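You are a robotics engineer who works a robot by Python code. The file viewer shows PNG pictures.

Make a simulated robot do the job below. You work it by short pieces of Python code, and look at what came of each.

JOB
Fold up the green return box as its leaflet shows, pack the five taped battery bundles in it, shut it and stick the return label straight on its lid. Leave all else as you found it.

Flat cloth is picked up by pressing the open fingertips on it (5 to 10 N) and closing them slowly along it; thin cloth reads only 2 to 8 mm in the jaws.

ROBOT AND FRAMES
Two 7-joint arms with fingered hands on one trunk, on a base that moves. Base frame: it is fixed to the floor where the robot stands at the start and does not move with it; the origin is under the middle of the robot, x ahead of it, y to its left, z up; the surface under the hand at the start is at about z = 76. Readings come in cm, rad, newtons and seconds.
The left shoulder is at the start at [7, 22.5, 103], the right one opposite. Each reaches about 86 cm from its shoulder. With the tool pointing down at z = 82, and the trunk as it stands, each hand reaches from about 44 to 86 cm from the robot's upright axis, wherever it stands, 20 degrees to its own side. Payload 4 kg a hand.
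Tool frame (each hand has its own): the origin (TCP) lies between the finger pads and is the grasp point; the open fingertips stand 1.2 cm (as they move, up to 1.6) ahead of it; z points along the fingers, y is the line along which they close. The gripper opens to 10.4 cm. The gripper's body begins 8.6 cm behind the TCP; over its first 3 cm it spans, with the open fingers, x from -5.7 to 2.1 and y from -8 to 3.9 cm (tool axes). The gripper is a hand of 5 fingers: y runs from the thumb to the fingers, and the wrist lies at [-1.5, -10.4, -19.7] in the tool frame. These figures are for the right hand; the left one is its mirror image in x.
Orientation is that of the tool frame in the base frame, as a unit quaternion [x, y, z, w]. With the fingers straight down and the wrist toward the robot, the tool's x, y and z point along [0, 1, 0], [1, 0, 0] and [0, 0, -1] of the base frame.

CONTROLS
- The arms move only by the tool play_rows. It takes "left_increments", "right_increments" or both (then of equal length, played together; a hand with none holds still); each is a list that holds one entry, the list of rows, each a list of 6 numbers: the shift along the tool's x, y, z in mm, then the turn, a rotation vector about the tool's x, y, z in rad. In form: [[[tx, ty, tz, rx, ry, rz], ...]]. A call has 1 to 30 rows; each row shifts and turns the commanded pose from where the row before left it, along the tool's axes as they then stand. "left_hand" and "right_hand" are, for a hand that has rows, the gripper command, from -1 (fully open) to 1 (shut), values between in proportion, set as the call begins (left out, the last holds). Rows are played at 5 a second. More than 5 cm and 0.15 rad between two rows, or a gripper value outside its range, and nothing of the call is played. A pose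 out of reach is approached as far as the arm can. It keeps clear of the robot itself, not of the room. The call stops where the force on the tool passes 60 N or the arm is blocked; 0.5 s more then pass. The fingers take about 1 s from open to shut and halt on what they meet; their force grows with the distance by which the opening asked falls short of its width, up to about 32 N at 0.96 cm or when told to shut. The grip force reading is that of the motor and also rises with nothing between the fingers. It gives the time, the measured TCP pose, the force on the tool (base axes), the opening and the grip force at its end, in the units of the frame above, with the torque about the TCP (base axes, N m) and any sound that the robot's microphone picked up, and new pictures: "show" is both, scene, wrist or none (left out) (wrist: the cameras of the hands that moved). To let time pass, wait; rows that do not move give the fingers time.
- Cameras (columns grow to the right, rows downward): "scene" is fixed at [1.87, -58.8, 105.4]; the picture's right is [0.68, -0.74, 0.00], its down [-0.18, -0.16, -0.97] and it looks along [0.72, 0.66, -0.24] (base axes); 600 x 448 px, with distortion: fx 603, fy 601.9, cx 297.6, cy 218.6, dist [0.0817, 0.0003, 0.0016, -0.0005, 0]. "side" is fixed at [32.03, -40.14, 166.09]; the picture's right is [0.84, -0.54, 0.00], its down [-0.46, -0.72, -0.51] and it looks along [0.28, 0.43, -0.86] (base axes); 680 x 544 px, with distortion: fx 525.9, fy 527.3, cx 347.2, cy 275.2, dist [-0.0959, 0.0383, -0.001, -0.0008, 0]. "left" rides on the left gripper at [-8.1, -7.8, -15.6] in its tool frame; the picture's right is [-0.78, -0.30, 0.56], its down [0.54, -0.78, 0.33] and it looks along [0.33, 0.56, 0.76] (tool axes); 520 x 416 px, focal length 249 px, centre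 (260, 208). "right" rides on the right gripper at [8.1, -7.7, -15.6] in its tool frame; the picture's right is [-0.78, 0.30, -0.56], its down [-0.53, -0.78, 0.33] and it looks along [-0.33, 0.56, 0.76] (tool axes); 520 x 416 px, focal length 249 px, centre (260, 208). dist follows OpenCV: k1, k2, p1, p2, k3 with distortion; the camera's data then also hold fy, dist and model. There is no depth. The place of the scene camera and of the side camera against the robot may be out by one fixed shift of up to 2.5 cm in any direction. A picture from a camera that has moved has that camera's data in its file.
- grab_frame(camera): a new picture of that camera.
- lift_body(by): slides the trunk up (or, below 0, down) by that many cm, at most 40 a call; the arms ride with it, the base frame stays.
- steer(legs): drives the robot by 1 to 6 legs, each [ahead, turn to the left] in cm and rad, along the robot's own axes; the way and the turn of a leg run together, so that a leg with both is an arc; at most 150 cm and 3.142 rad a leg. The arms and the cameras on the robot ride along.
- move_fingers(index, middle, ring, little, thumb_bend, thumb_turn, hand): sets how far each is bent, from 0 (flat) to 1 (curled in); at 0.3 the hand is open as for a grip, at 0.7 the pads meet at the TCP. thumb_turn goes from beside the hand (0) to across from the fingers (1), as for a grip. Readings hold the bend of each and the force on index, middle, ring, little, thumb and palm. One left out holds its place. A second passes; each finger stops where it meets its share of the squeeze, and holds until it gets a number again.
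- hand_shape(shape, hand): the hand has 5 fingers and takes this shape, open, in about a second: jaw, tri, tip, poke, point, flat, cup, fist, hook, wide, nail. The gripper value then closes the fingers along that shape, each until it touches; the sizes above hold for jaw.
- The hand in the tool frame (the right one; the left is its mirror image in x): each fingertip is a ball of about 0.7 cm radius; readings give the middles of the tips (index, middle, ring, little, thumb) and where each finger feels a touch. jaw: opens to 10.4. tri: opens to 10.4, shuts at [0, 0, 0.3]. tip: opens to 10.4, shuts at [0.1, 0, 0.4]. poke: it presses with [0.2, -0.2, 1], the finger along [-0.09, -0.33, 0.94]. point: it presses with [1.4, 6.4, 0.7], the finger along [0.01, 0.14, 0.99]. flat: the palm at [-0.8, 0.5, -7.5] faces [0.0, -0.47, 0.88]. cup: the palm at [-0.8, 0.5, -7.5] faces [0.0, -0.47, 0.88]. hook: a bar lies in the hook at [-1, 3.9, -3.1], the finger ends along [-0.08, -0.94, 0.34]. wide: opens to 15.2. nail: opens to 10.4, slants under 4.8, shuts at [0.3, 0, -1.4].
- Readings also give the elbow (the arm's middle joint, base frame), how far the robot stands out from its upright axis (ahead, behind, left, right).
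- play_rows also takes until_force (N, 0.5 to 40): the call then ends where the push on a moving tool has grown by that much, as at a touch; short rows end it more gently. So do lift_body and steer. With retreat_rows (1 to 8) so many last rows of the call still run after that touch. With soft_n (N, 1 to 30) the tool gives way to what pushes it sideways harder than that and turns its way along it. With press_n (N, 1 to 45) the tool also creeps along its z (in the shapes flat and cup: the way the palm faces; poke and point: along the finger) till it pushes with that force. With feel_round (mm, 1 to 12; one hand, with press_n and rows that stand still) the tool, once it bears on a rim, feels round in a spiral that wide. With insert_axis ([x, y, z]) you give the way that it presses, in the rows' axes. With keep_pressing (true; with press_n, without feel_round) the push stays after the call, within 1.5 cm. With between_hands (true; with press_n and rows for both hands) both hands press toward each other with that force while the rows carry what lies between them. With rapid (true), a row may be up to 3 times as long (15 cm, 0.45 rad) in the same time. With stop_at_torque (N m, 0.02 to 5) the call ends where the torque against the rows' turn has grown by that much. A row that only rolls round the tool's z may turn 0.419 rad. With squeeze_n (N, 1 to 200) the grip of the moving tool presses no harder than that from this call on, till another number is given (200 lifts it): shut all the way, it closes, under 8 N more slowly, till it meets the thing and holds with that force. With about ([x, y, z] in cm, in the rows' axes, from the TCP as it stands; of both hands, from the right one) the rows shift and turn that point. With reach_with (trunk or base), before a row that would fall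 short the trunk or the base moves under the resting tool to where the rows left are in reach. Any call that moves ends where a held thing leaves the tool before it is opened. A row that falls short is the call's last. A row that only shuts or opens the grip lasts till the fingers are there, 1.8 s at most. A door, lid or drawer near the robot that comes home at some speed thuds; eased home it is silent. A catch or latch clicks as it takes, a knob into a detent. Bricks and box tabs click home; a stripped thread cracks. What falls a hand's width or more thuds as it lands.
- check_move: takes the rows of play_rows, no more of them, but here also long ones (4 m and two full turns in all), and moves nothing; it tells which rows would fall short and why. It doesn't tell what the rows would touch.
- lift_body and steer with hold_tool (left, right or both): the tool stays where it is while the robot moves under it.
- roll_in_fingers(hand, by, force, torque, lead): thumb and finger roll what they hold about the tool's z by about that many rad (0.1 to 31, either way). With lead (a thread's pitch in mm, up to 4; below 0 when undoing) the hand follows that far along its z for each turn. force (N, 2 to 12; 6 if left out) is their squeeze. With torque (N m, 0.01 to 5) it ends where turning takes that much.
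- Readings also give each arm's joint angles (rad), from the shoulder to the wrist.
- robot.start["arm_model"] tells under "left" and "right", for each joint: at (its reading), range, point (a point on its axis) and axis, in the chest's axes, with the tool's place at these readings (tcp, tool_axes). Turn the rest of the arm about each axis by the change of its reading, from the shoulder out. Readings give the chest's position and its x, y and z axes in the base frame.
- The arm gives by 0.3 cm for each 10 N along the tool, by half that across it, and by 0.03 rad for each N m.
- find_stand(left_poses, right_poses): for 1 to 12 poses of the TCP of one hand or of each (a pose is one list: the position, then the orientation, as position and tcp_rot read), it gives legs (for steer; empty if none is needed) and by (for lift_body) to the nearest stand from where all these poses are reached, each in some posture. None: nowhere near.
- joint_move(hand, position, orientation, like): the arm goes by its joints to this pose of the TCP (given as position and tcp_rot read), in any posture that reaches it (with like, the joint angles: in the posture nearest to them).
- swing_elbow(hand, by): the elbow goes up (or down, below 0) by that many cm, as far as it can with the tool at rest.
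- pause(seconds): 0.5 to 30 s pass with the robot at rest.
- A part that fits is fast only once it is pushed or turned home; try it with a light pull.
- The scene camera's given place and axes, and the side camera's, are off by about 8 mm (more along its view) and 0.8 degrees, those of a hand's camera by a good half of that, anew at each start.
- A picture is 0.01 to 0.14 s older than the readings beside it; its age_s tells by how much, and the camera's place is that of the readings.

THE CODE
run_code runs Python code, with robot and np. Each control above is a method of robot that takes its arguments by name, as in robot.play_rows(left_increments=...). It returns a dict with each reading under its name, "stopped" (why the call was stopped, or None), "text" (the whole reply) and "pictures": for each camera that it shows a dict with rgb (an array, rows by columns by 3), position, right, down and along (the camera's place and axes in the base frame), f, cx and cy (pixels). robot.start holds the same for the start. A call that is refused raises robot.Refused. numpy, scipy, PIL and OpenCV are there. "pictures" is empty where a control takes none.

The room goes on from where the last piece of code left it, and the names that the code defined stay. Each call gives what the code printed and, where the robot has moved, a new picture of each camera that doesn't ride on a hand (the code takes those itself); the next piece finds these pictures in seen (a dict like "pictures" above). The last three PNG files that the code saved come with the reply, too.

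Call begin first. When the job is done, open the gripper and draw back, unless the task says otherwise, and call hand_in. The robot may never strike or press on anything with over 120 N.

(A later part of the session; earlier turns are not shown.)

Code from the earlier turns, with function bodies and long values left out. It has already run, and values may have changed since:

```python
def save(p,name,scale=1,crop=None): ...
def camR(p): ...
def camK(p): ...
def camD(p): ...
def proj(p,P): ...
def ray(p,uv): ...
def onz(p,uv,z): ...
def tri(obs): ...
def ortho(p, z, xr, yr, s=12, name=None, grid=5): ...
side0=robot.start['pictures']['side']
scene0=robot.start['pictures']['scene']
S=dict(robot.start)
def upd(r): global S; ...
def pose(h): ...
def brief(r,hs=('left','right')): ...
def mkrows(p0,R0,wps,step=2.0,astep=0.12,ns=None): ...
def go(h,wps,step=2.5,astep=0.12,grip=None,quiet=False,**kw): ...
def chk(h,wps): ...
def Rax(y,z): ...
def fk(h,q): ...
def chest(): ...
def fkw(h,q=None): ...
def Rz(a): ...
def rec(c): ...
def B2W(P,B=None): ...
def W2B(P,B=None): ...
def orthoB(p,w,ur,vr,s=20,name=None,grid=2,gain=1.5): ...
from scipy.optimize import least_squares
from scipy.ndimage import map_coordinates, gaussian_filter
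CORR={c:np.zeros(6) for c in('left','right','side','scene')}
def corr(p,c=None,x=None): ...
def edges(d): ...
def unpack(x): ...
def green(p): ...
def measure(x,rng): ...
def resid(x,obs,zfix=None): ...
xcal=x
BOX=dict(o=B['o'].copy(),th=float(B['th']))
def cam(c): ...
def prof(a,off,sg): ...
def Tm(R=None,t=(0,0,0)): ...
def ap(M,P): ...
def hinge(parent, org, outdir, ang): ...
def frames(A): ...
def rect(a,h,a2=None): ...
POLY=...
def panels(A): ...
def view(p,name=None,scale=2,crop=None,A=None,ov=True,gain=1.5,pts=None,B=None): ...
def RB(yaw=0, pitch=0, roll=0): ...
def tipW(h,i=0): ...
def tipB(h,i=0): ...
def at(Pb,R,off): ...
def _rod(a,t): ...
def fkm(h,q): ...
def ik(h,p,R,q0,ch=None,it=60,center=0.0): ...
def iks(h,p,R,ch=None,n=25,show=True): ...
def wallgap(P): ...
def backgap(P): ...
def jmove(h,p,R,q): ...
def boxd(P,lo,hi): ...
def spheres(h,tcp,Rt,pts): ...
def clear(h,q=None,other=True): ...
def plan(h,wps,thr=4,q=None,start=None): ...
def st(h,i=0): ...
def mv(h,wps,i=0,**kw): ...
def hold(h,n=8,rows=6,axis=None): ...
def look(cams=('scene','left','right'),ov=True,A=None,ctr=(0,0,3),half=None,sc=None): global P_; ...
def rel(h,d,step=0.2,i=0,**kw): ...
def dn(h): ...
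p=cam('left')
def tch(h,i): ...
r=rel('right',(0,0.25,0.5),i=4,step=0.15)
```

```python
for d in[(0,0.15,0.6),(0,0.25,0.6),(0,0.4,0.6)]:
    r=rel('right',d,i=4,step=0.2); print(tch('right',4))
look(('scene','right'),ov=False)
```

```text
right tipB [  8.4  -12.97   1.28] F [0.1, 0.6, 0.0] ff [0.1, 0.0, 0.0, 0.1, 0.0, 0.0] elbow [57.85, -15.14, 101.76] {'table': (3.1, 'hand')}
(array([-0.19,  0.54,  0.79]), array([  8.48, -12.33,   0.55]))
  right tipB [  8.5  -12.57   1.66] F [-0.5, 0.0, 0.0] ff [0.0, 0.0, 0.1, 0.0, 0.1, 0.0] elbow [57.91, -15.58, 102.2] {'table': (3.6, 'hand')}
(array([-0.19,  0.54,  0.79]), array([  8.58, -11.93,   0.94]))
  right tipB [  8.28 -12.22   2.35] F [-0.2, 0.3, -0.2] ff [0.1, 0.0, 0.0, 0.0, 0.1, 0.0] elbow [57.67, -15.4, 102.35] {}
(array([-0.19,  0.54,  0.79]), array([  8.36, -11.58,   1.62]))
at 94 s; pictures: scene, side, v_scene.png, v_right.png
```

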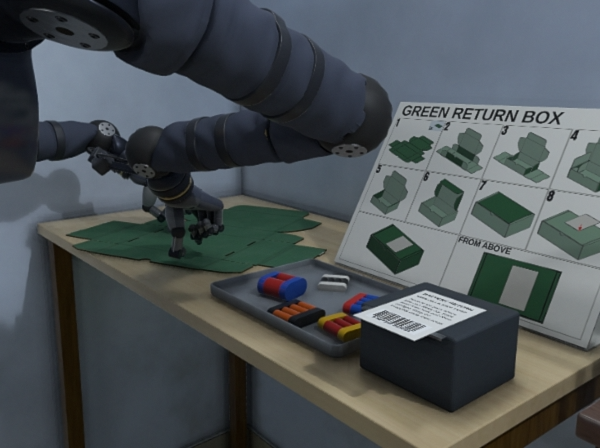

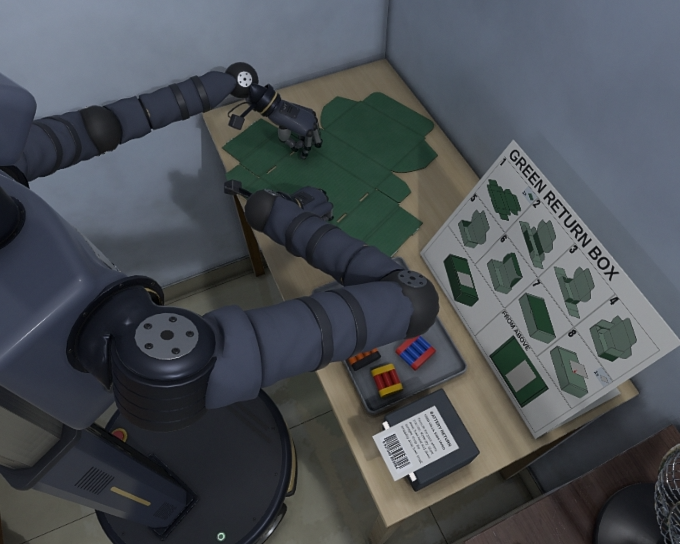

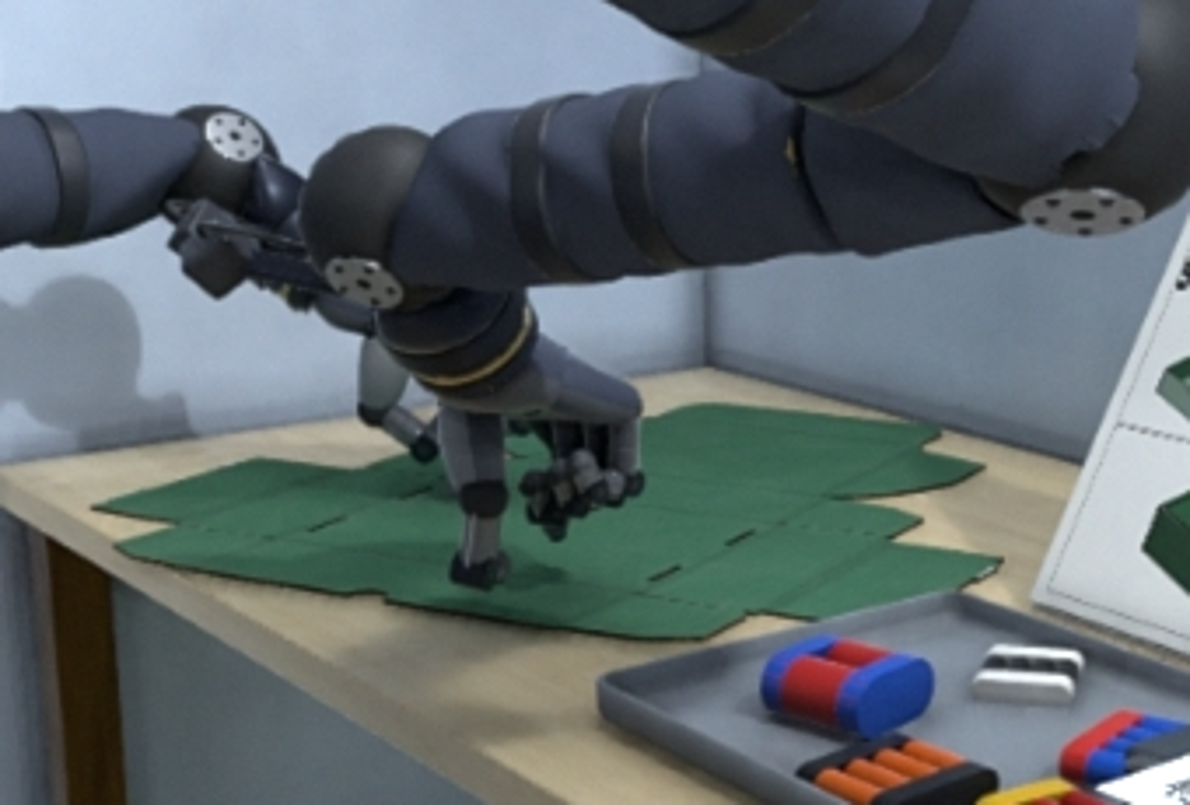

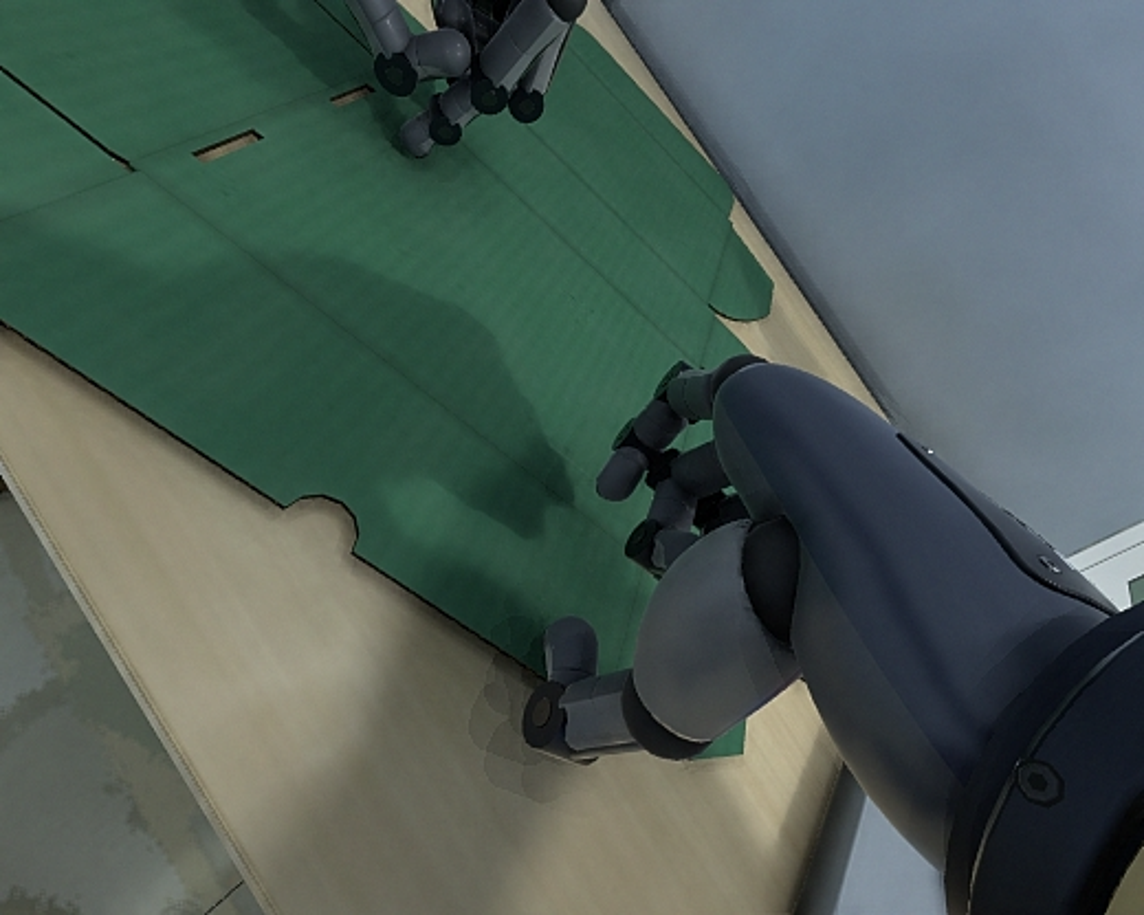

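```python
r=rel('right',(1,-3,5),i=4,step=1.5)
r=rel('left',(0,0,6),step=1.5)
r=upd(robot.move_fingers(index=1.0,hand='right')); print(S['right_fingertips'],S['right_bend'])
r=upd(robot.hand_shape(shape='tri',hand='left')); print(S['left_fingertips'],S['left_grip_width'])
def boxedges(A,keys=None,step=0.8):
    out=[]
    for k in POLY:
        if keys and k not in keys: continue
        Q=POLY[k]
        for i in range(len(Q)):
            a,b=Q[i],Q[(i+1)%len(Q)]; L=np.linalg.norm(b-a)
            if L<0.8: continue
            n=max(1,int(L/step)); t=(b-a)/L
            for s in (np.arange(n)+0.5)/n: out.append((k,a+(b-a)*s,t))
    return out
def fit_flat(pics,rngs=(2.5,1.2,0.7,0.5),skip=None):
    # pose of the flat blank from its outline
    global BOX
    E=edges(xcal[4:11]); 
    if skip is not None: E=E[~skip(E)]
    y=np.r_[BOX['o'][:2],BOX['th']]; z=BOX['o'][2]
    mk=lambda y:dict(o=np.array([y[0],y[1],z]),th=y[2])
    for rng in rngs:
        obs=[];ts=np.linspace(-rng,rng,61)
        for q in pics:
            a=np.asarray(q['rgb'],float);Hh,Ww=a.shape[:2];o=[]
            for j,(u,v,nu,nv) in enumerate(E):
                P=B2W(np.stack([u+nu*ts,v+nv*ts,0*ts],-1),mk(y)); uv=proj(q,P)
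                if uv.min()<2 or uv[:,0].max()>Ww-3 or uv[:,1].max()>Hh-3 or ((P-q['position'])@q['along']).min()<3: continue
                Rr,Gg,Bb=[map_coordinates(a[...,c],[uv[:,1],uv[:,0]],order=1) for c in range(3)]
                if not(Gg[0]>Rr[0]*1.35 and Rr[-1]>Bb[-1]*1.08 and Rr[-1]>Rr[0]+25): continue
                th=(Rr[:4].mean()+Rr[-4:].mean())/2;k=np.argmax(Rr>th)
                if k: fr=(th-Rr[k-1])/(Rr[k]-Rr[k-1]); o.append((j,uv[k-1]+fr*(uv[k]-uv[k-1])))
            obs.append(o)
        def res(y):
            out=[];B=mk(y)
            for q,o in zip(pics,obs):
                if not o: continue
                e=E[[j for j,_ in o]];m=np.array([u for _,u in o]);cb=W2B(q['position'],B)
                w=np.where(((cb[0]-e[:,0])*e[:,2]+(cb[1]-e[:,1])*e[:,3])>0,-0.17,0)
                A=proj(q,B2W(np.stack([e[:,0],e[:,1],w],-1),B)); T=proj(q,B2W(np.stack([e[:,0]-e[:,3]*.1,e[:,1]+e[:,2]*.1,w],-1),B))-A
                T/=np.linalg.norm(T,axis=1)[:,None]; out.append((m-A)[:,0]*T[:,1]-(m-A)[:,1]*T[:,0])
            return np.concatenate(out)
        s=least_squares(res,y,loss='cauchy');y=s.x
    print('fit',[len(o) for o in obs],'med res %.2f'%np.median(np.abs(s.fun)),y[:2],'%.4f'%y[2]); BOX=mk(y)
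# calibrate the scene camera on the first picture
def cal_scene():
    B0=unpack(xcal)[0]
    c=np.array([(-24.8,-6.55,0),(-17.72,-11.79,0),(15.28,-13.09,0),(17.72,-11.79,0),(24.8,6.55,0),(15.78,24.9,0),(17.72,11.79,0),(1.1,-13.66,0),(-24.8,6.55,0)])
    P=list(B2W(c,B0)); uv=[(111/4+40,256/4+170),(126/4+40,301/4+170),(688/4+40,419/4+170),(764/4+40,419/4+170),(1132/4+40,332/4+170),(1139/4+40,222/4+170),(1049/4+40,284/4+170),(410/4+40,370/4+170),(347/4+40,205/4+170)]
    P+= [np.array([77.45,2.4,76.4]),np.array([56.8,66.3,76.3]),np.array([108,58.9,76.3])]; uv+=[(1180/4+40,366/4+170),(8/4+40,262/4+170),(243,195)]
    P=np.array(P);uv=np.array(uv)-0.4
    s0=CORR['side'][:3]@camR(side0); p0=camR(scene0)@s0
    sc=dict(scene0);sc['cam']='scene'
    f=lambda x:np.r_[(proj(corr(sc,x=x),P)-uv).ravel(),(x[:3]-p0)/1.0,x[3:]/0.02]
    s=least_squares(f,np.zeros(6),loss='soft_l1'); print(s.x,s.fun[:-6].reshape(-1,2).T); CORR['scene']=s.x
cal_scene()
ps=[cam(c) for c in('side','left','right','scene')]; fit_flat(ps)
look(('scene','left','right'))
```

```text
right tipB [  9.2  -15.26   7.37] F [0.4, 0.6, 0.5] ff [0.0, 0.1, 0.1, 0.0, 0.0, 0.1] elbow [58.67, -16.15, 104.37] {}
  left tipB [-7.07  4.11  5.42] F [0.0, 0.0, 0.1] ff [0.1, 0.0, 0.0, 0.0, 0.0, 0.1] elbow [31.68, 50.4, 98.1] {}
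[[0.47, -0.78, -5.56], [-0.9, -0.28, -4.65], [-2.55, -0.68, -5.45], [-3.69, -0.79, -6.09], [0.02, -2.94, -1.48]] [0.99, 0.93, 0.95, 0.96, 0.4, 1.0]
[[-0.77, 5.1, 0.51], [0.89, 5.17, 0.4], [2.53, -0.66, -5.47], [3.66, -0.83, -6.11], [0.04, -5.62, 0.17]] 9.29
[ 0.56 -1.1  -0.5   0.01 -0.01 -0.  ] [[  0.86   0.68   0.81  -0.66   0.31   0.08   0.53  -0.09  -7.94  -0.69  -3.39   0.69]
 [  0.71   0.39  -0.16  -0.09  -0.7   -0.27  -0.46   0.23   0.05   1.28 -11.     0.52]]
fit [61, 32, 38, 21] med res 0.16 [69.28 30.38] 0.2953
at 105 s; pictures: scene, side, v_scene.png, v_left.png, v_right.png
```

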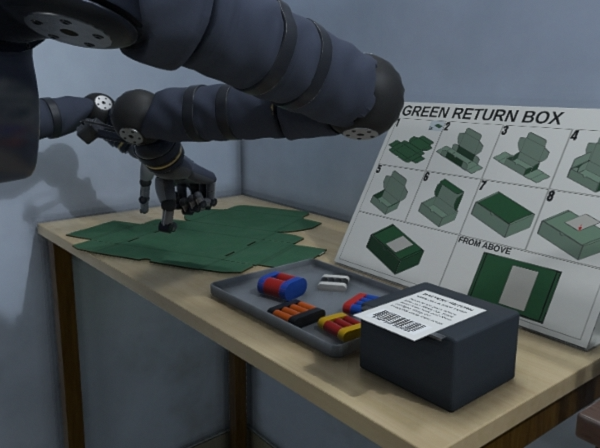

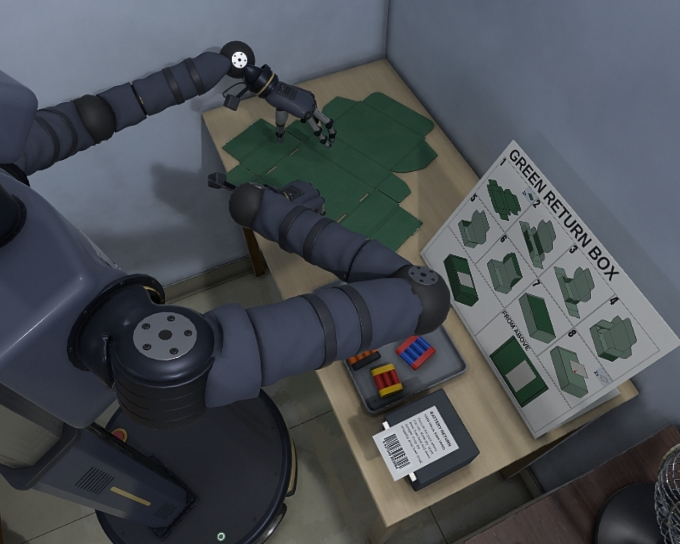

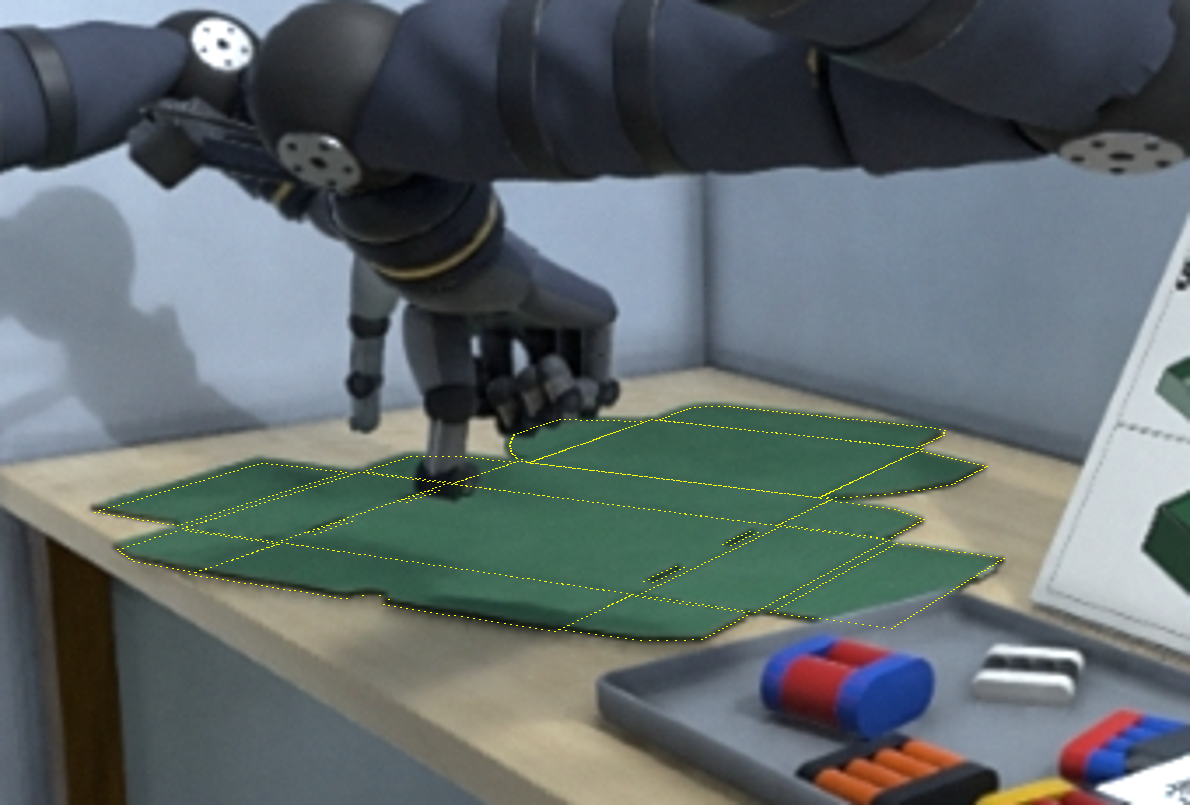

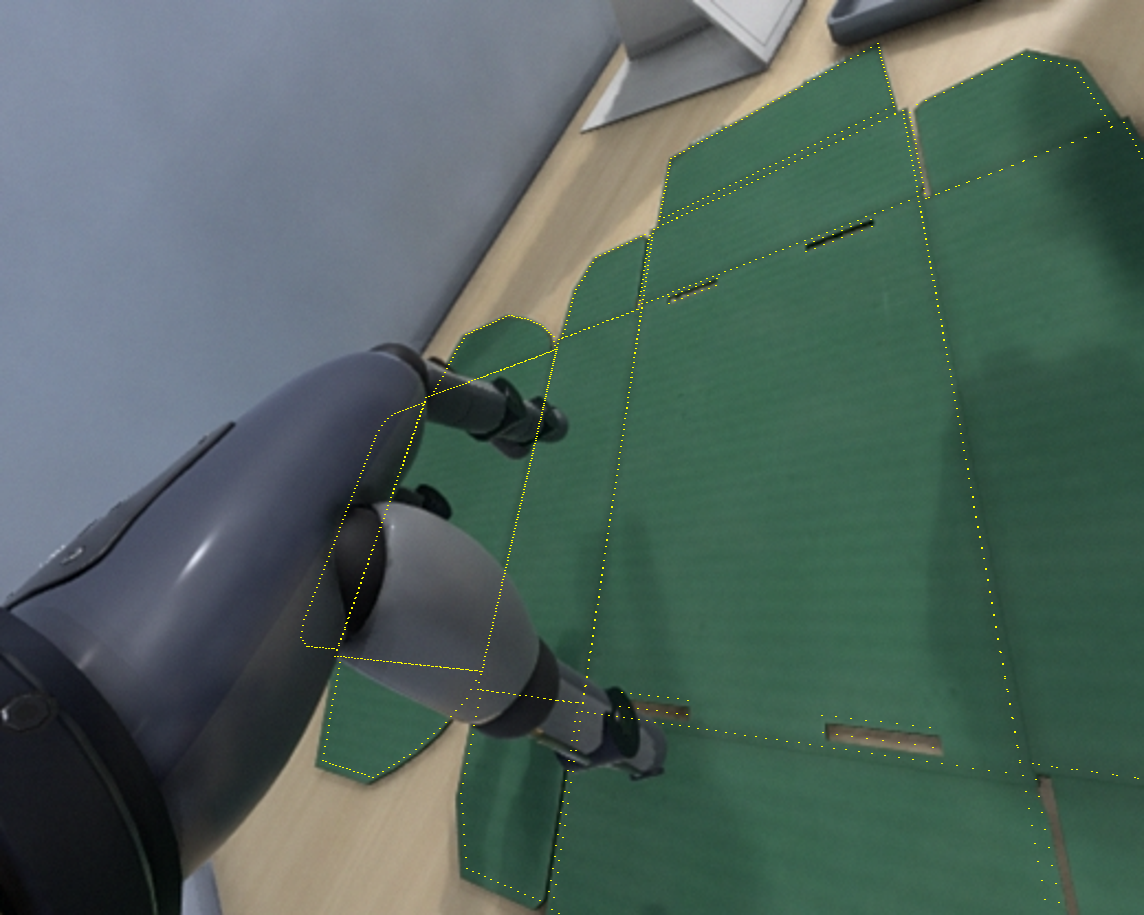

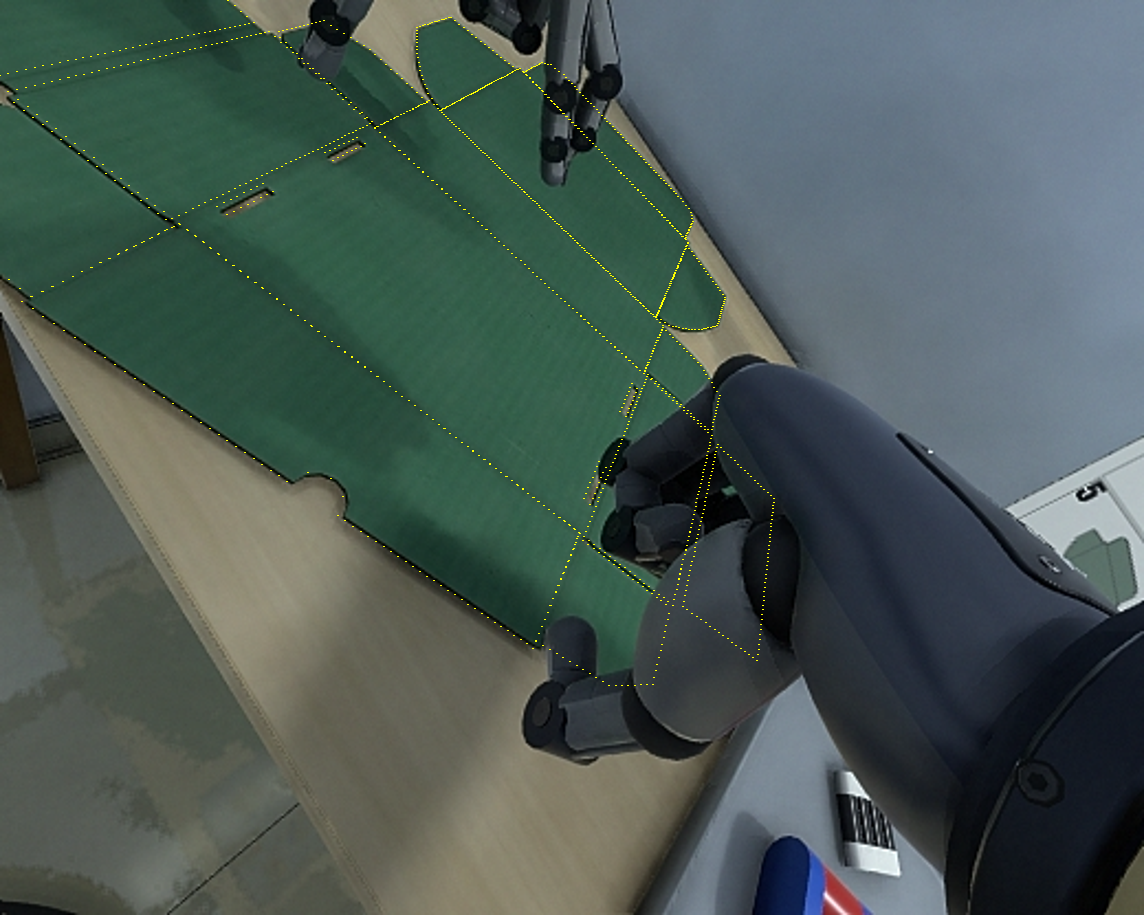

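```python
def mvx(h,wps,i=0,tol=0.15,**kw):
    r=mv(h,wps,i=i,**kw)
    if not r['stopped'] and np.linalg.norm(pose(h)[0]-wps[-1][0])>0.35:
        print('  refine'); r=mv(h,wps[-1:],i=i,step=1)
    return r
RL=RB(-70,2); z0=np.zeros(3)
wp=[at((-3.2,3.5,5),RL,z0),at((-3.2,3.5,2),RL,z0)]
plan('left',wp); print(chk('left',wp))
r=mvx('left',wp)
r=rel('left',(0,0,-1.5),until_force=3)
r=hold('left',16,rows=8,axis=(0,0,-1))
offT=np.array(S['right_fingertips'][4]); RR=RB(0,-5)
wp=[at((5.5,-15.2,5),RR,offT),at((5.5,-15.2,1.5),RR,offT)]
plan('right',wp); print(chk('right',wp))
```

```text
plan left margin 0.72 err 0.00 {} q [ 1.01  0.32 -0.96  0.98  1.42 -1.12 -0.9 ] elbow [35.31 47.28 98.7 ]
every row is in reach
left fingertips at the last pose, as now bent (base frame): [[74.3, 29.4, 78.2], [76.0, 30.2, 78.2], [73.2, 36.5, 83.9], [74.1, 37.4, 84.5], [68.2, 39.1, 78.2]]
  left tipB [2.37 4.75 1.72] F [-0.7, 0.4, 0.0] ff [0.0, 0.0, 0.0, 0.0, 0.0, 0.1] elbow [35.46, 46.73, 98.55] {}
  ! stopped in row 8 (left hand): the force on the tool changed by as much as was asked; the commanded pose now lies on the row's line, as far along as the tool got ["stopped in row 8 (left hand): the force on the tool changed by as much as was asked; the commanded pose now lies on the row's line, as far along as the tool got"]
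  left tipB [2.4  4.68 0.51] F [-0.3, 0.2, 1.9] ff [0.0, 0.1, 0.0, 0.0, 1.1, 0.0] elbow [35.62, 46.52, 98.12] {}
hold None
  left tipB [2.64 4.62 0.57] F [-2.5, -0.3, 15.3] ff [0.0, 6.9, 0.0, 0.0, 9.0, 0.0] elbow [35.88, 46.4, 98.32] {'table': (3.9, 'hand')}
 plan right margin 0.50 err 0.00 {'table': (3.0, 'hand')} q [ 1.15  0.36 -1.66  1.81  0.57 -1.45  1.62] elbow [ 57.56 -12.48 101.67]
every row is in reach
right fingertips at the last pose, as now bent (base frame): [[58.8, 22.2, 81.9], [59.4, 20.8, 80.8], [59.6, 19.2, 81.6], [59.9, 18.0, 82.2], [56.3, 20.9, 77.8]]
at 115 s; pictures: scene, side
```

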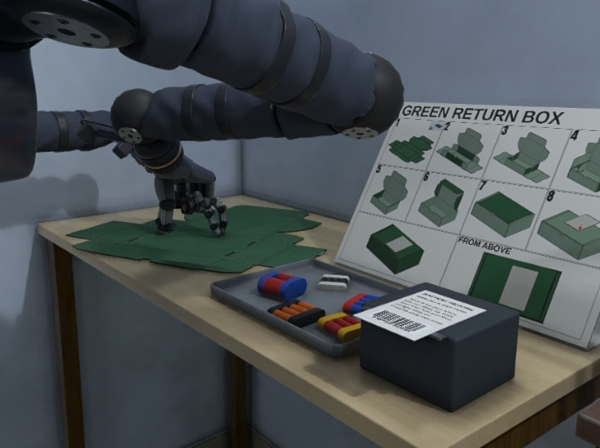

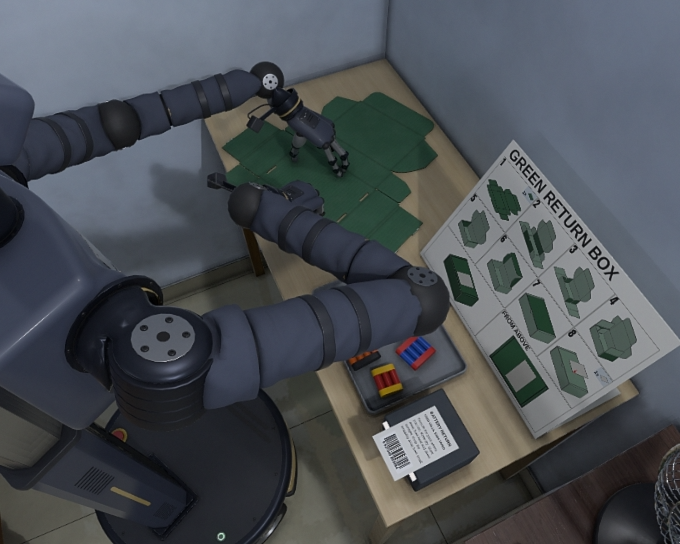

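```python
r=mvx('right',wp,i=4)
r=rel('right',(0,0,-1.6),i=4,step=0.15,until_force=2); print(tch('right',4))
for k in range(5):
    r=rel('right',(0,0.4,0),i=4,press_n=2.5,insert_axis=dn('right')); print(tch('right',4),S['right_fingertips'][4])
    if S['right_contact_force'][0]<-7: break
look(('scene','right'),ov=False)
```

```text
right tipB [  5.48 -15.1    1.31] F [-1.3, 0.4, 0.2] ff [0.0, 0.0, 0.1, 0.0, 0.0, 0.0] elbow [57.51, -12.5, 101.12] {'table': (2.8, 'hand')}
  ! stopped in row 9 (right hand): the force on the tool changed by as much as was asked; the commanded pose now lies on the row's line, as far along as the tool got ["stopped in row 9 (right hand): the force on the tool changed by as much as was asked; the commanded pose now lies on the row's line, as far along as the tool got"]
  right tipB [  5.66 -15.04   0.32] F [0.9, 0.7, 1.3] ff [0.1, 0.0, 0.0, 0.0, 0.8, 0.1] elbow [57.28, -12.32, 100.67] {'table': (1.9, 'hand')}
(array([-0.24,  0.48,  0.73]), array([  5.9 , -14.62,  -0.45]))
  right tipB [  5.41 -14.76   0.43] F [-0.7, -0.6, 3.6] ff [0.1, 0.0, 0.1, 0.0, 2.8, 0.0] elbow [57.34, -12.34, 100.55] {'table': (1.8, 'hand')}
(array([-0.23,  0.49,  0.75]), array([  5.64, -14.34,  -0.36])) [0.02, -2.94, -1.48]
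  right tipB [  5.48 -14.34   0.33] F [-0.4, -0.4, 3.0] ff [0.0, 0.1, 0.0, 0.1, 3.0, 0.0] elbow [56.95, -11.91, 101.15] {'table': (1.8, 'hand')}
(array([-0.26,  0.54,  0.74]), array([  5.75, -13.86,  -0.45])) [0.02, -2.94, -1.48]
  right tipB [  5.46 -14.06   0.43] F [-3.0, -0.6, 3.2] ff [0.0, 0.0, 0.1, 0.0, 4.1, 0.1] elbow [57.5, -12.01, 100.77] {'table': (1.8, 'hand')}
(array([-0.12,  0.42,  0.75]), array([  5.58, -13.7 ,  -0.36])) [0.02, -2.94, -1.48]
  right tipB [  5.4  -14.     0.44] F [-5.2, -3.5, 3.2] ff [0.0, 0.1, 0.0, 0.1, 7.7, 0.0] elbow [57.66, -12.2, 101.01] {'table': (1.9, 'hand')}
(array([-0.06,  0.44,  0.55]), array([  5.46, -13.61,  -0.15])) [0.08, -3.12, -1.4]
  right tipB [  5.53 -13.68   0.51] F [-7.7, -3.1, 4.9] ff [0.0, 0.1, 0.1, 0.0, 10.6, 0.0] elbow [57.57, -12.12, 100.75] {'table': (1.9, 'hand')}
(array([-0.22,  0.48,  0.69]), array([  5.74, -13.26,  -0.22])) [0.07, -3.19, -1.41]
at 130 s; pictures: scene, side, v_scene.png, v_right.png
```

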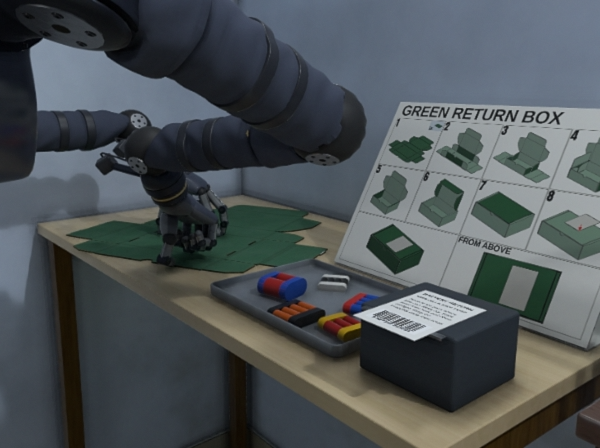

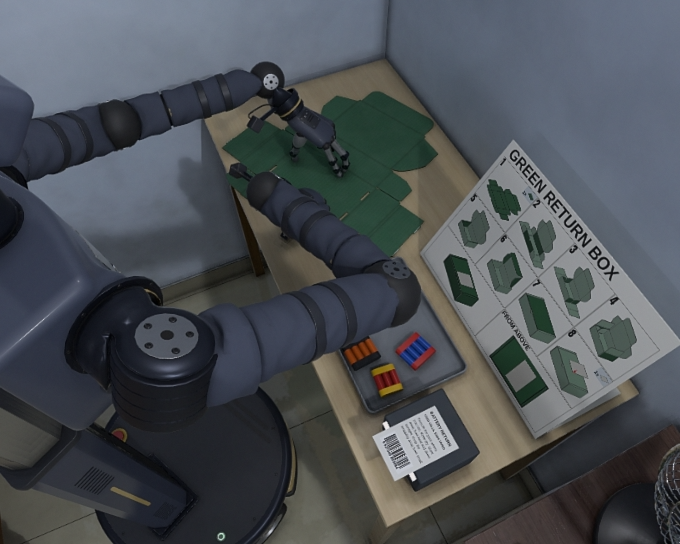

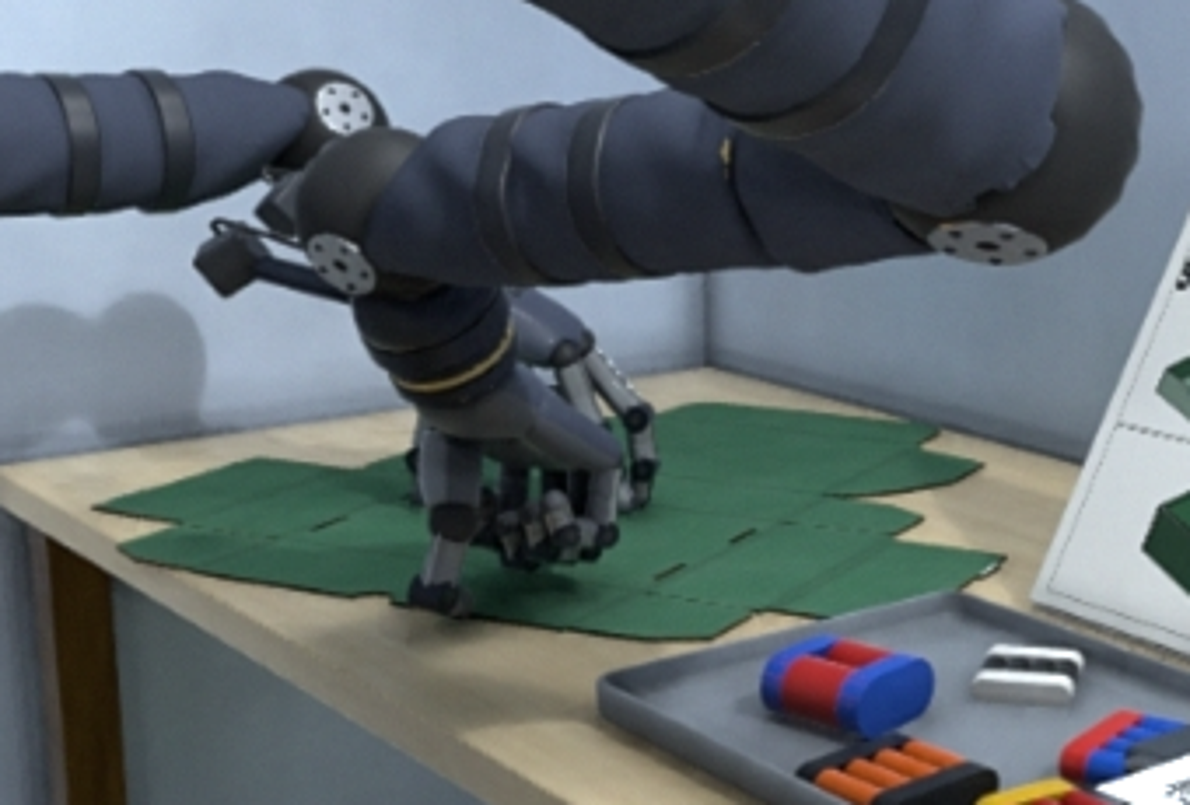

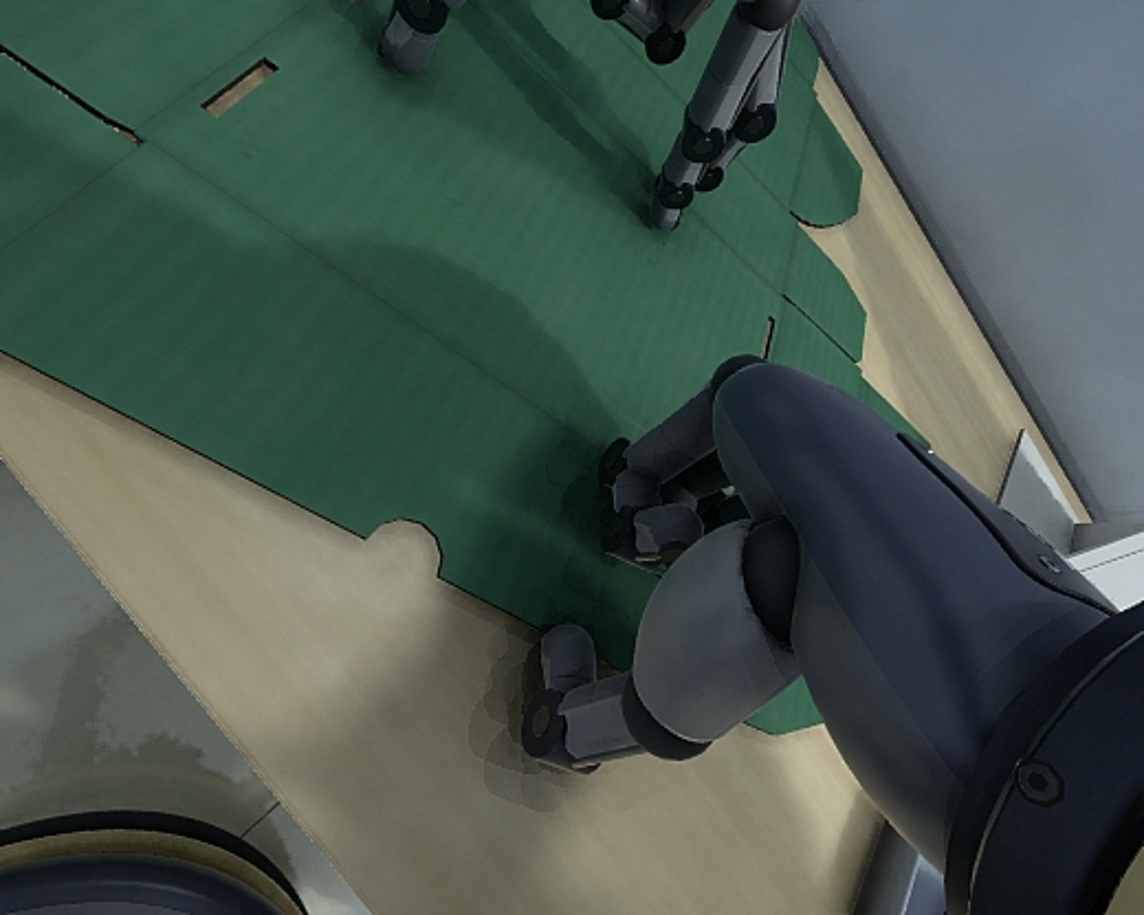

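```python
def vforce(h): 
    F=np.array(S[h+'_contact_force']); return W2B(F+BOX['o'])
for d in[(0,0.0,0.5),(0,0.08,0.5),(0,0.15,0.5)]:
    r=rel('right',d,i=4,step=0.17); print(tch('right',4),vforce('right'))
    if S['right_finger forces'][4]<0.3: break
look(('scene','right'),ov=False)
```

```text
right tipB [  5.57 -13.5    0.82] F [-5.2, -2.0, -0.4] ff [0.0, 0.1, 0.0, 0.0, 4.3, 0.0] elbow [57.61, -12.31, 101.13] {'table': (2.3, 'hand')}
(array([-0.42,  0.5 ,  0.84]), array([  5.99, -13.07,  -0.06])) [ 0.4  -5.56 -0.4 ]
  right tipB [  5.56 -13.26   1.18] F [-4.4, -3.1, -1.3] ff [0.0, 0.0, 0.0, 0.0, 4.9, 0.1] elbow [57.84, -12.16, 101.51] {'table': (2.8, 'hand')}
(array([-0.4 ,  0.48,  0.79]), array([  5.96, -12.85,   0.35])) [ 1.69 -5.11 -1.3 ]
  right tipB [  5.25 -12.92   1.87] F [0.1, 0.1, -0.1] ff [0.0, 0.0, 0.1, 0.1, 0.0, 0.1] elbow [57.93, -11.89, 101.53] {'table': (3.4, 'hand')}
(array([-0.44,  0.3 ,  0.85]), array([  5.69, -12.69,   1.  ])) [-0.07  0.12 -0.1 ]
at 138 s; pictures: scene, side, v_scene.png, v_right.png
```

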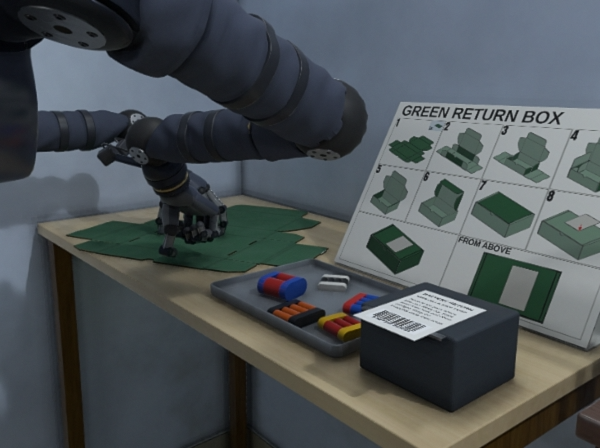

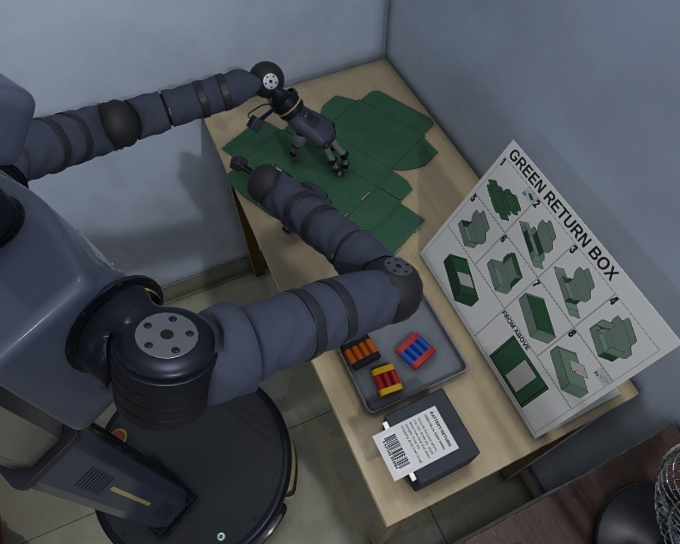

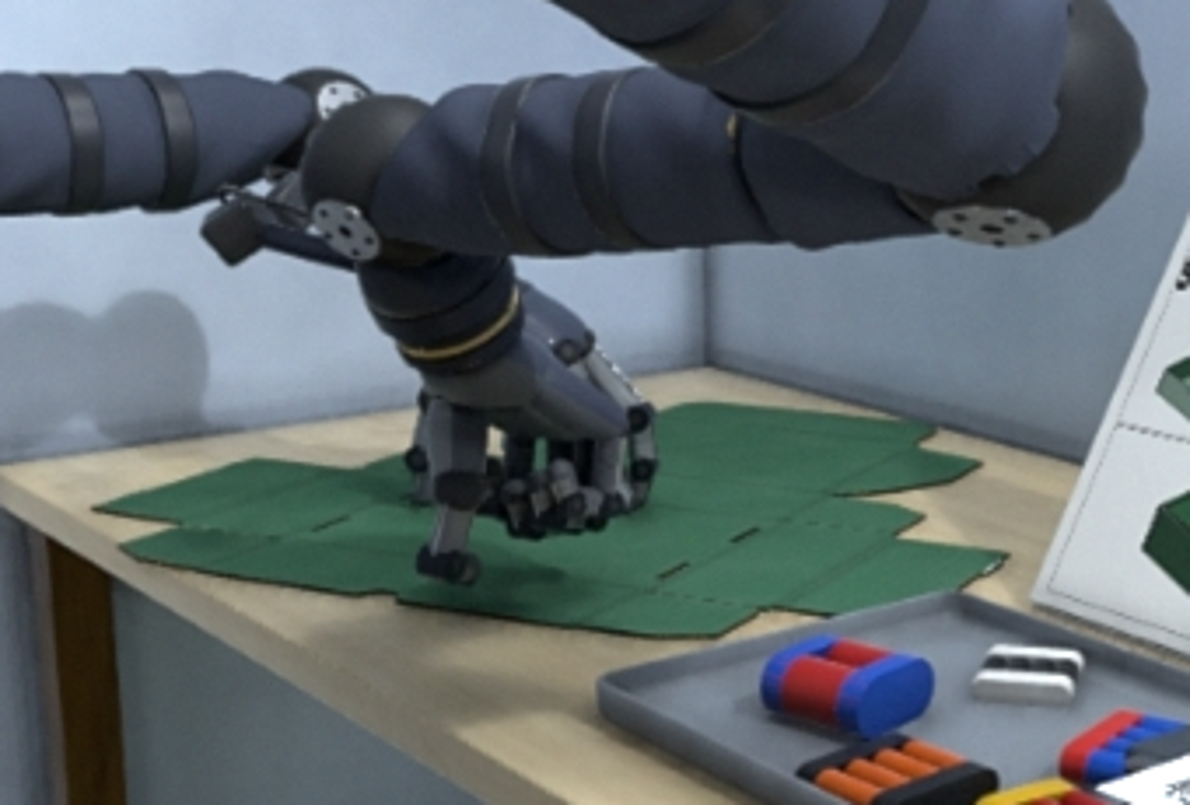

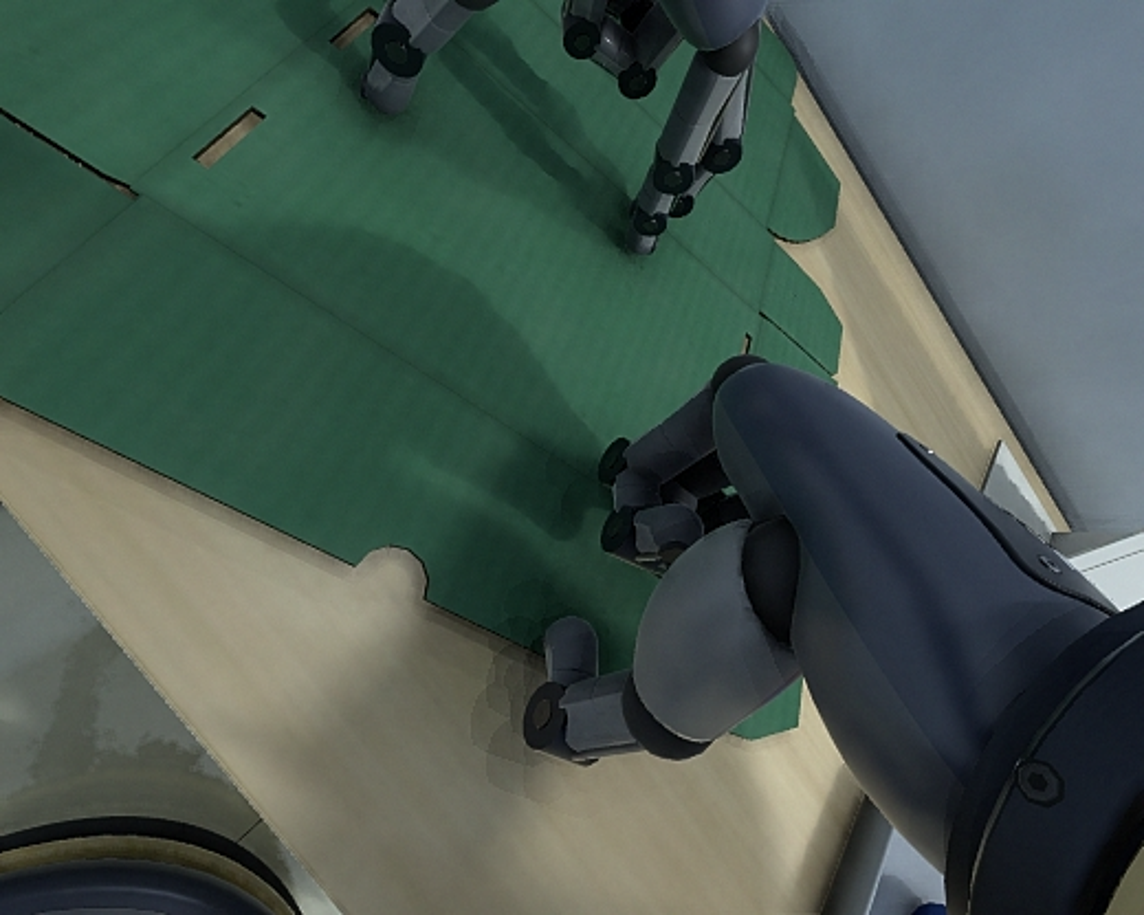

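```python
p,R=pose('right'); r=mv('right',[(p+[0,-3,6],R),(p+[0,-14,14],R)],i=4)
ps=[cam(c) for c in('side','left','right','scene')]; fit_flat(ps)
def carry(h,Bnew):
    # tool pose that takes the box from BOX to Bnew
    p,R=pose(h); return (B2W(W2B(p),Bnew),Rz(Bnew['th']-BOX['th'])*R)
B1=dict(o=np.array([67.5,34.0,BOX['o'][2]]),th=0.26); B2=dict(o=np.array([60.5,35,BOX['o'][2]]),th=0.12)
wp=[carry('left',B1),carry('left',B2)]; plan('left',wp); print(chk('left',wp))
r=hold('left',9,axis=(0,0,-1))
r=mv('left',wp,step=0.6,astep=0.02,press_n=9,insert_axis=dn('left'),keep_pressing=True)
BOX=B2; ps=[cam(c) for c in('side','left','right','scene')]; fit_flat(ps)
look(('scene','right'))
```

```text
right tipB [ 18.75 -17.08  16.04] F [0.5, 0.4, 0.3] ff [0.0, 0.0, 0.0, 0.0, 0.1, 0.0] elbow [56.93, -26.31, 109.83] {}
fit [70, 24, 40, 25] med res 0.18 [69.71 30.43] 0.3190
 plan left margin 0.76 err 0.00 {'table': (3.9, 'hand')} q [ 0.88  0.52 -0.9   1.22  1.51 -1.23 -1.08] elbow [29.03 51.77 97.09]
every row is in reach
left fingertips at the last pose, as now bent (base frame): [[64.9, 32.9, 76.0], [66.6, 33.5, 76.0], [65.2, 40.3, 81.6], [66.2, 40.9, 82.2], [60.7, 43.6, 75.9]]
hold None
  left tipB [2.54 4.32 0.59] F [1.8, 0.9, 8.4] ff [0.1, 1.9, 0.0, 0.0, 6.9, 0.0] elbow [35.54, 46.45, 98.2] {}
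  left tipB [-3.81 -3.51  0.54] F [3.6, 0.4, 9.6] ff [0.1, 1.2, 0.0, 0.0, 8.7, 0.0] elbow [29.09, 51.77, 96.73] {}
fit [3, 5, 7, 2] med res 0.48 [63.89 35.9 ] 0.1626
at 157 s; pictures: scene, side, v_scene.png, v_right.png
```

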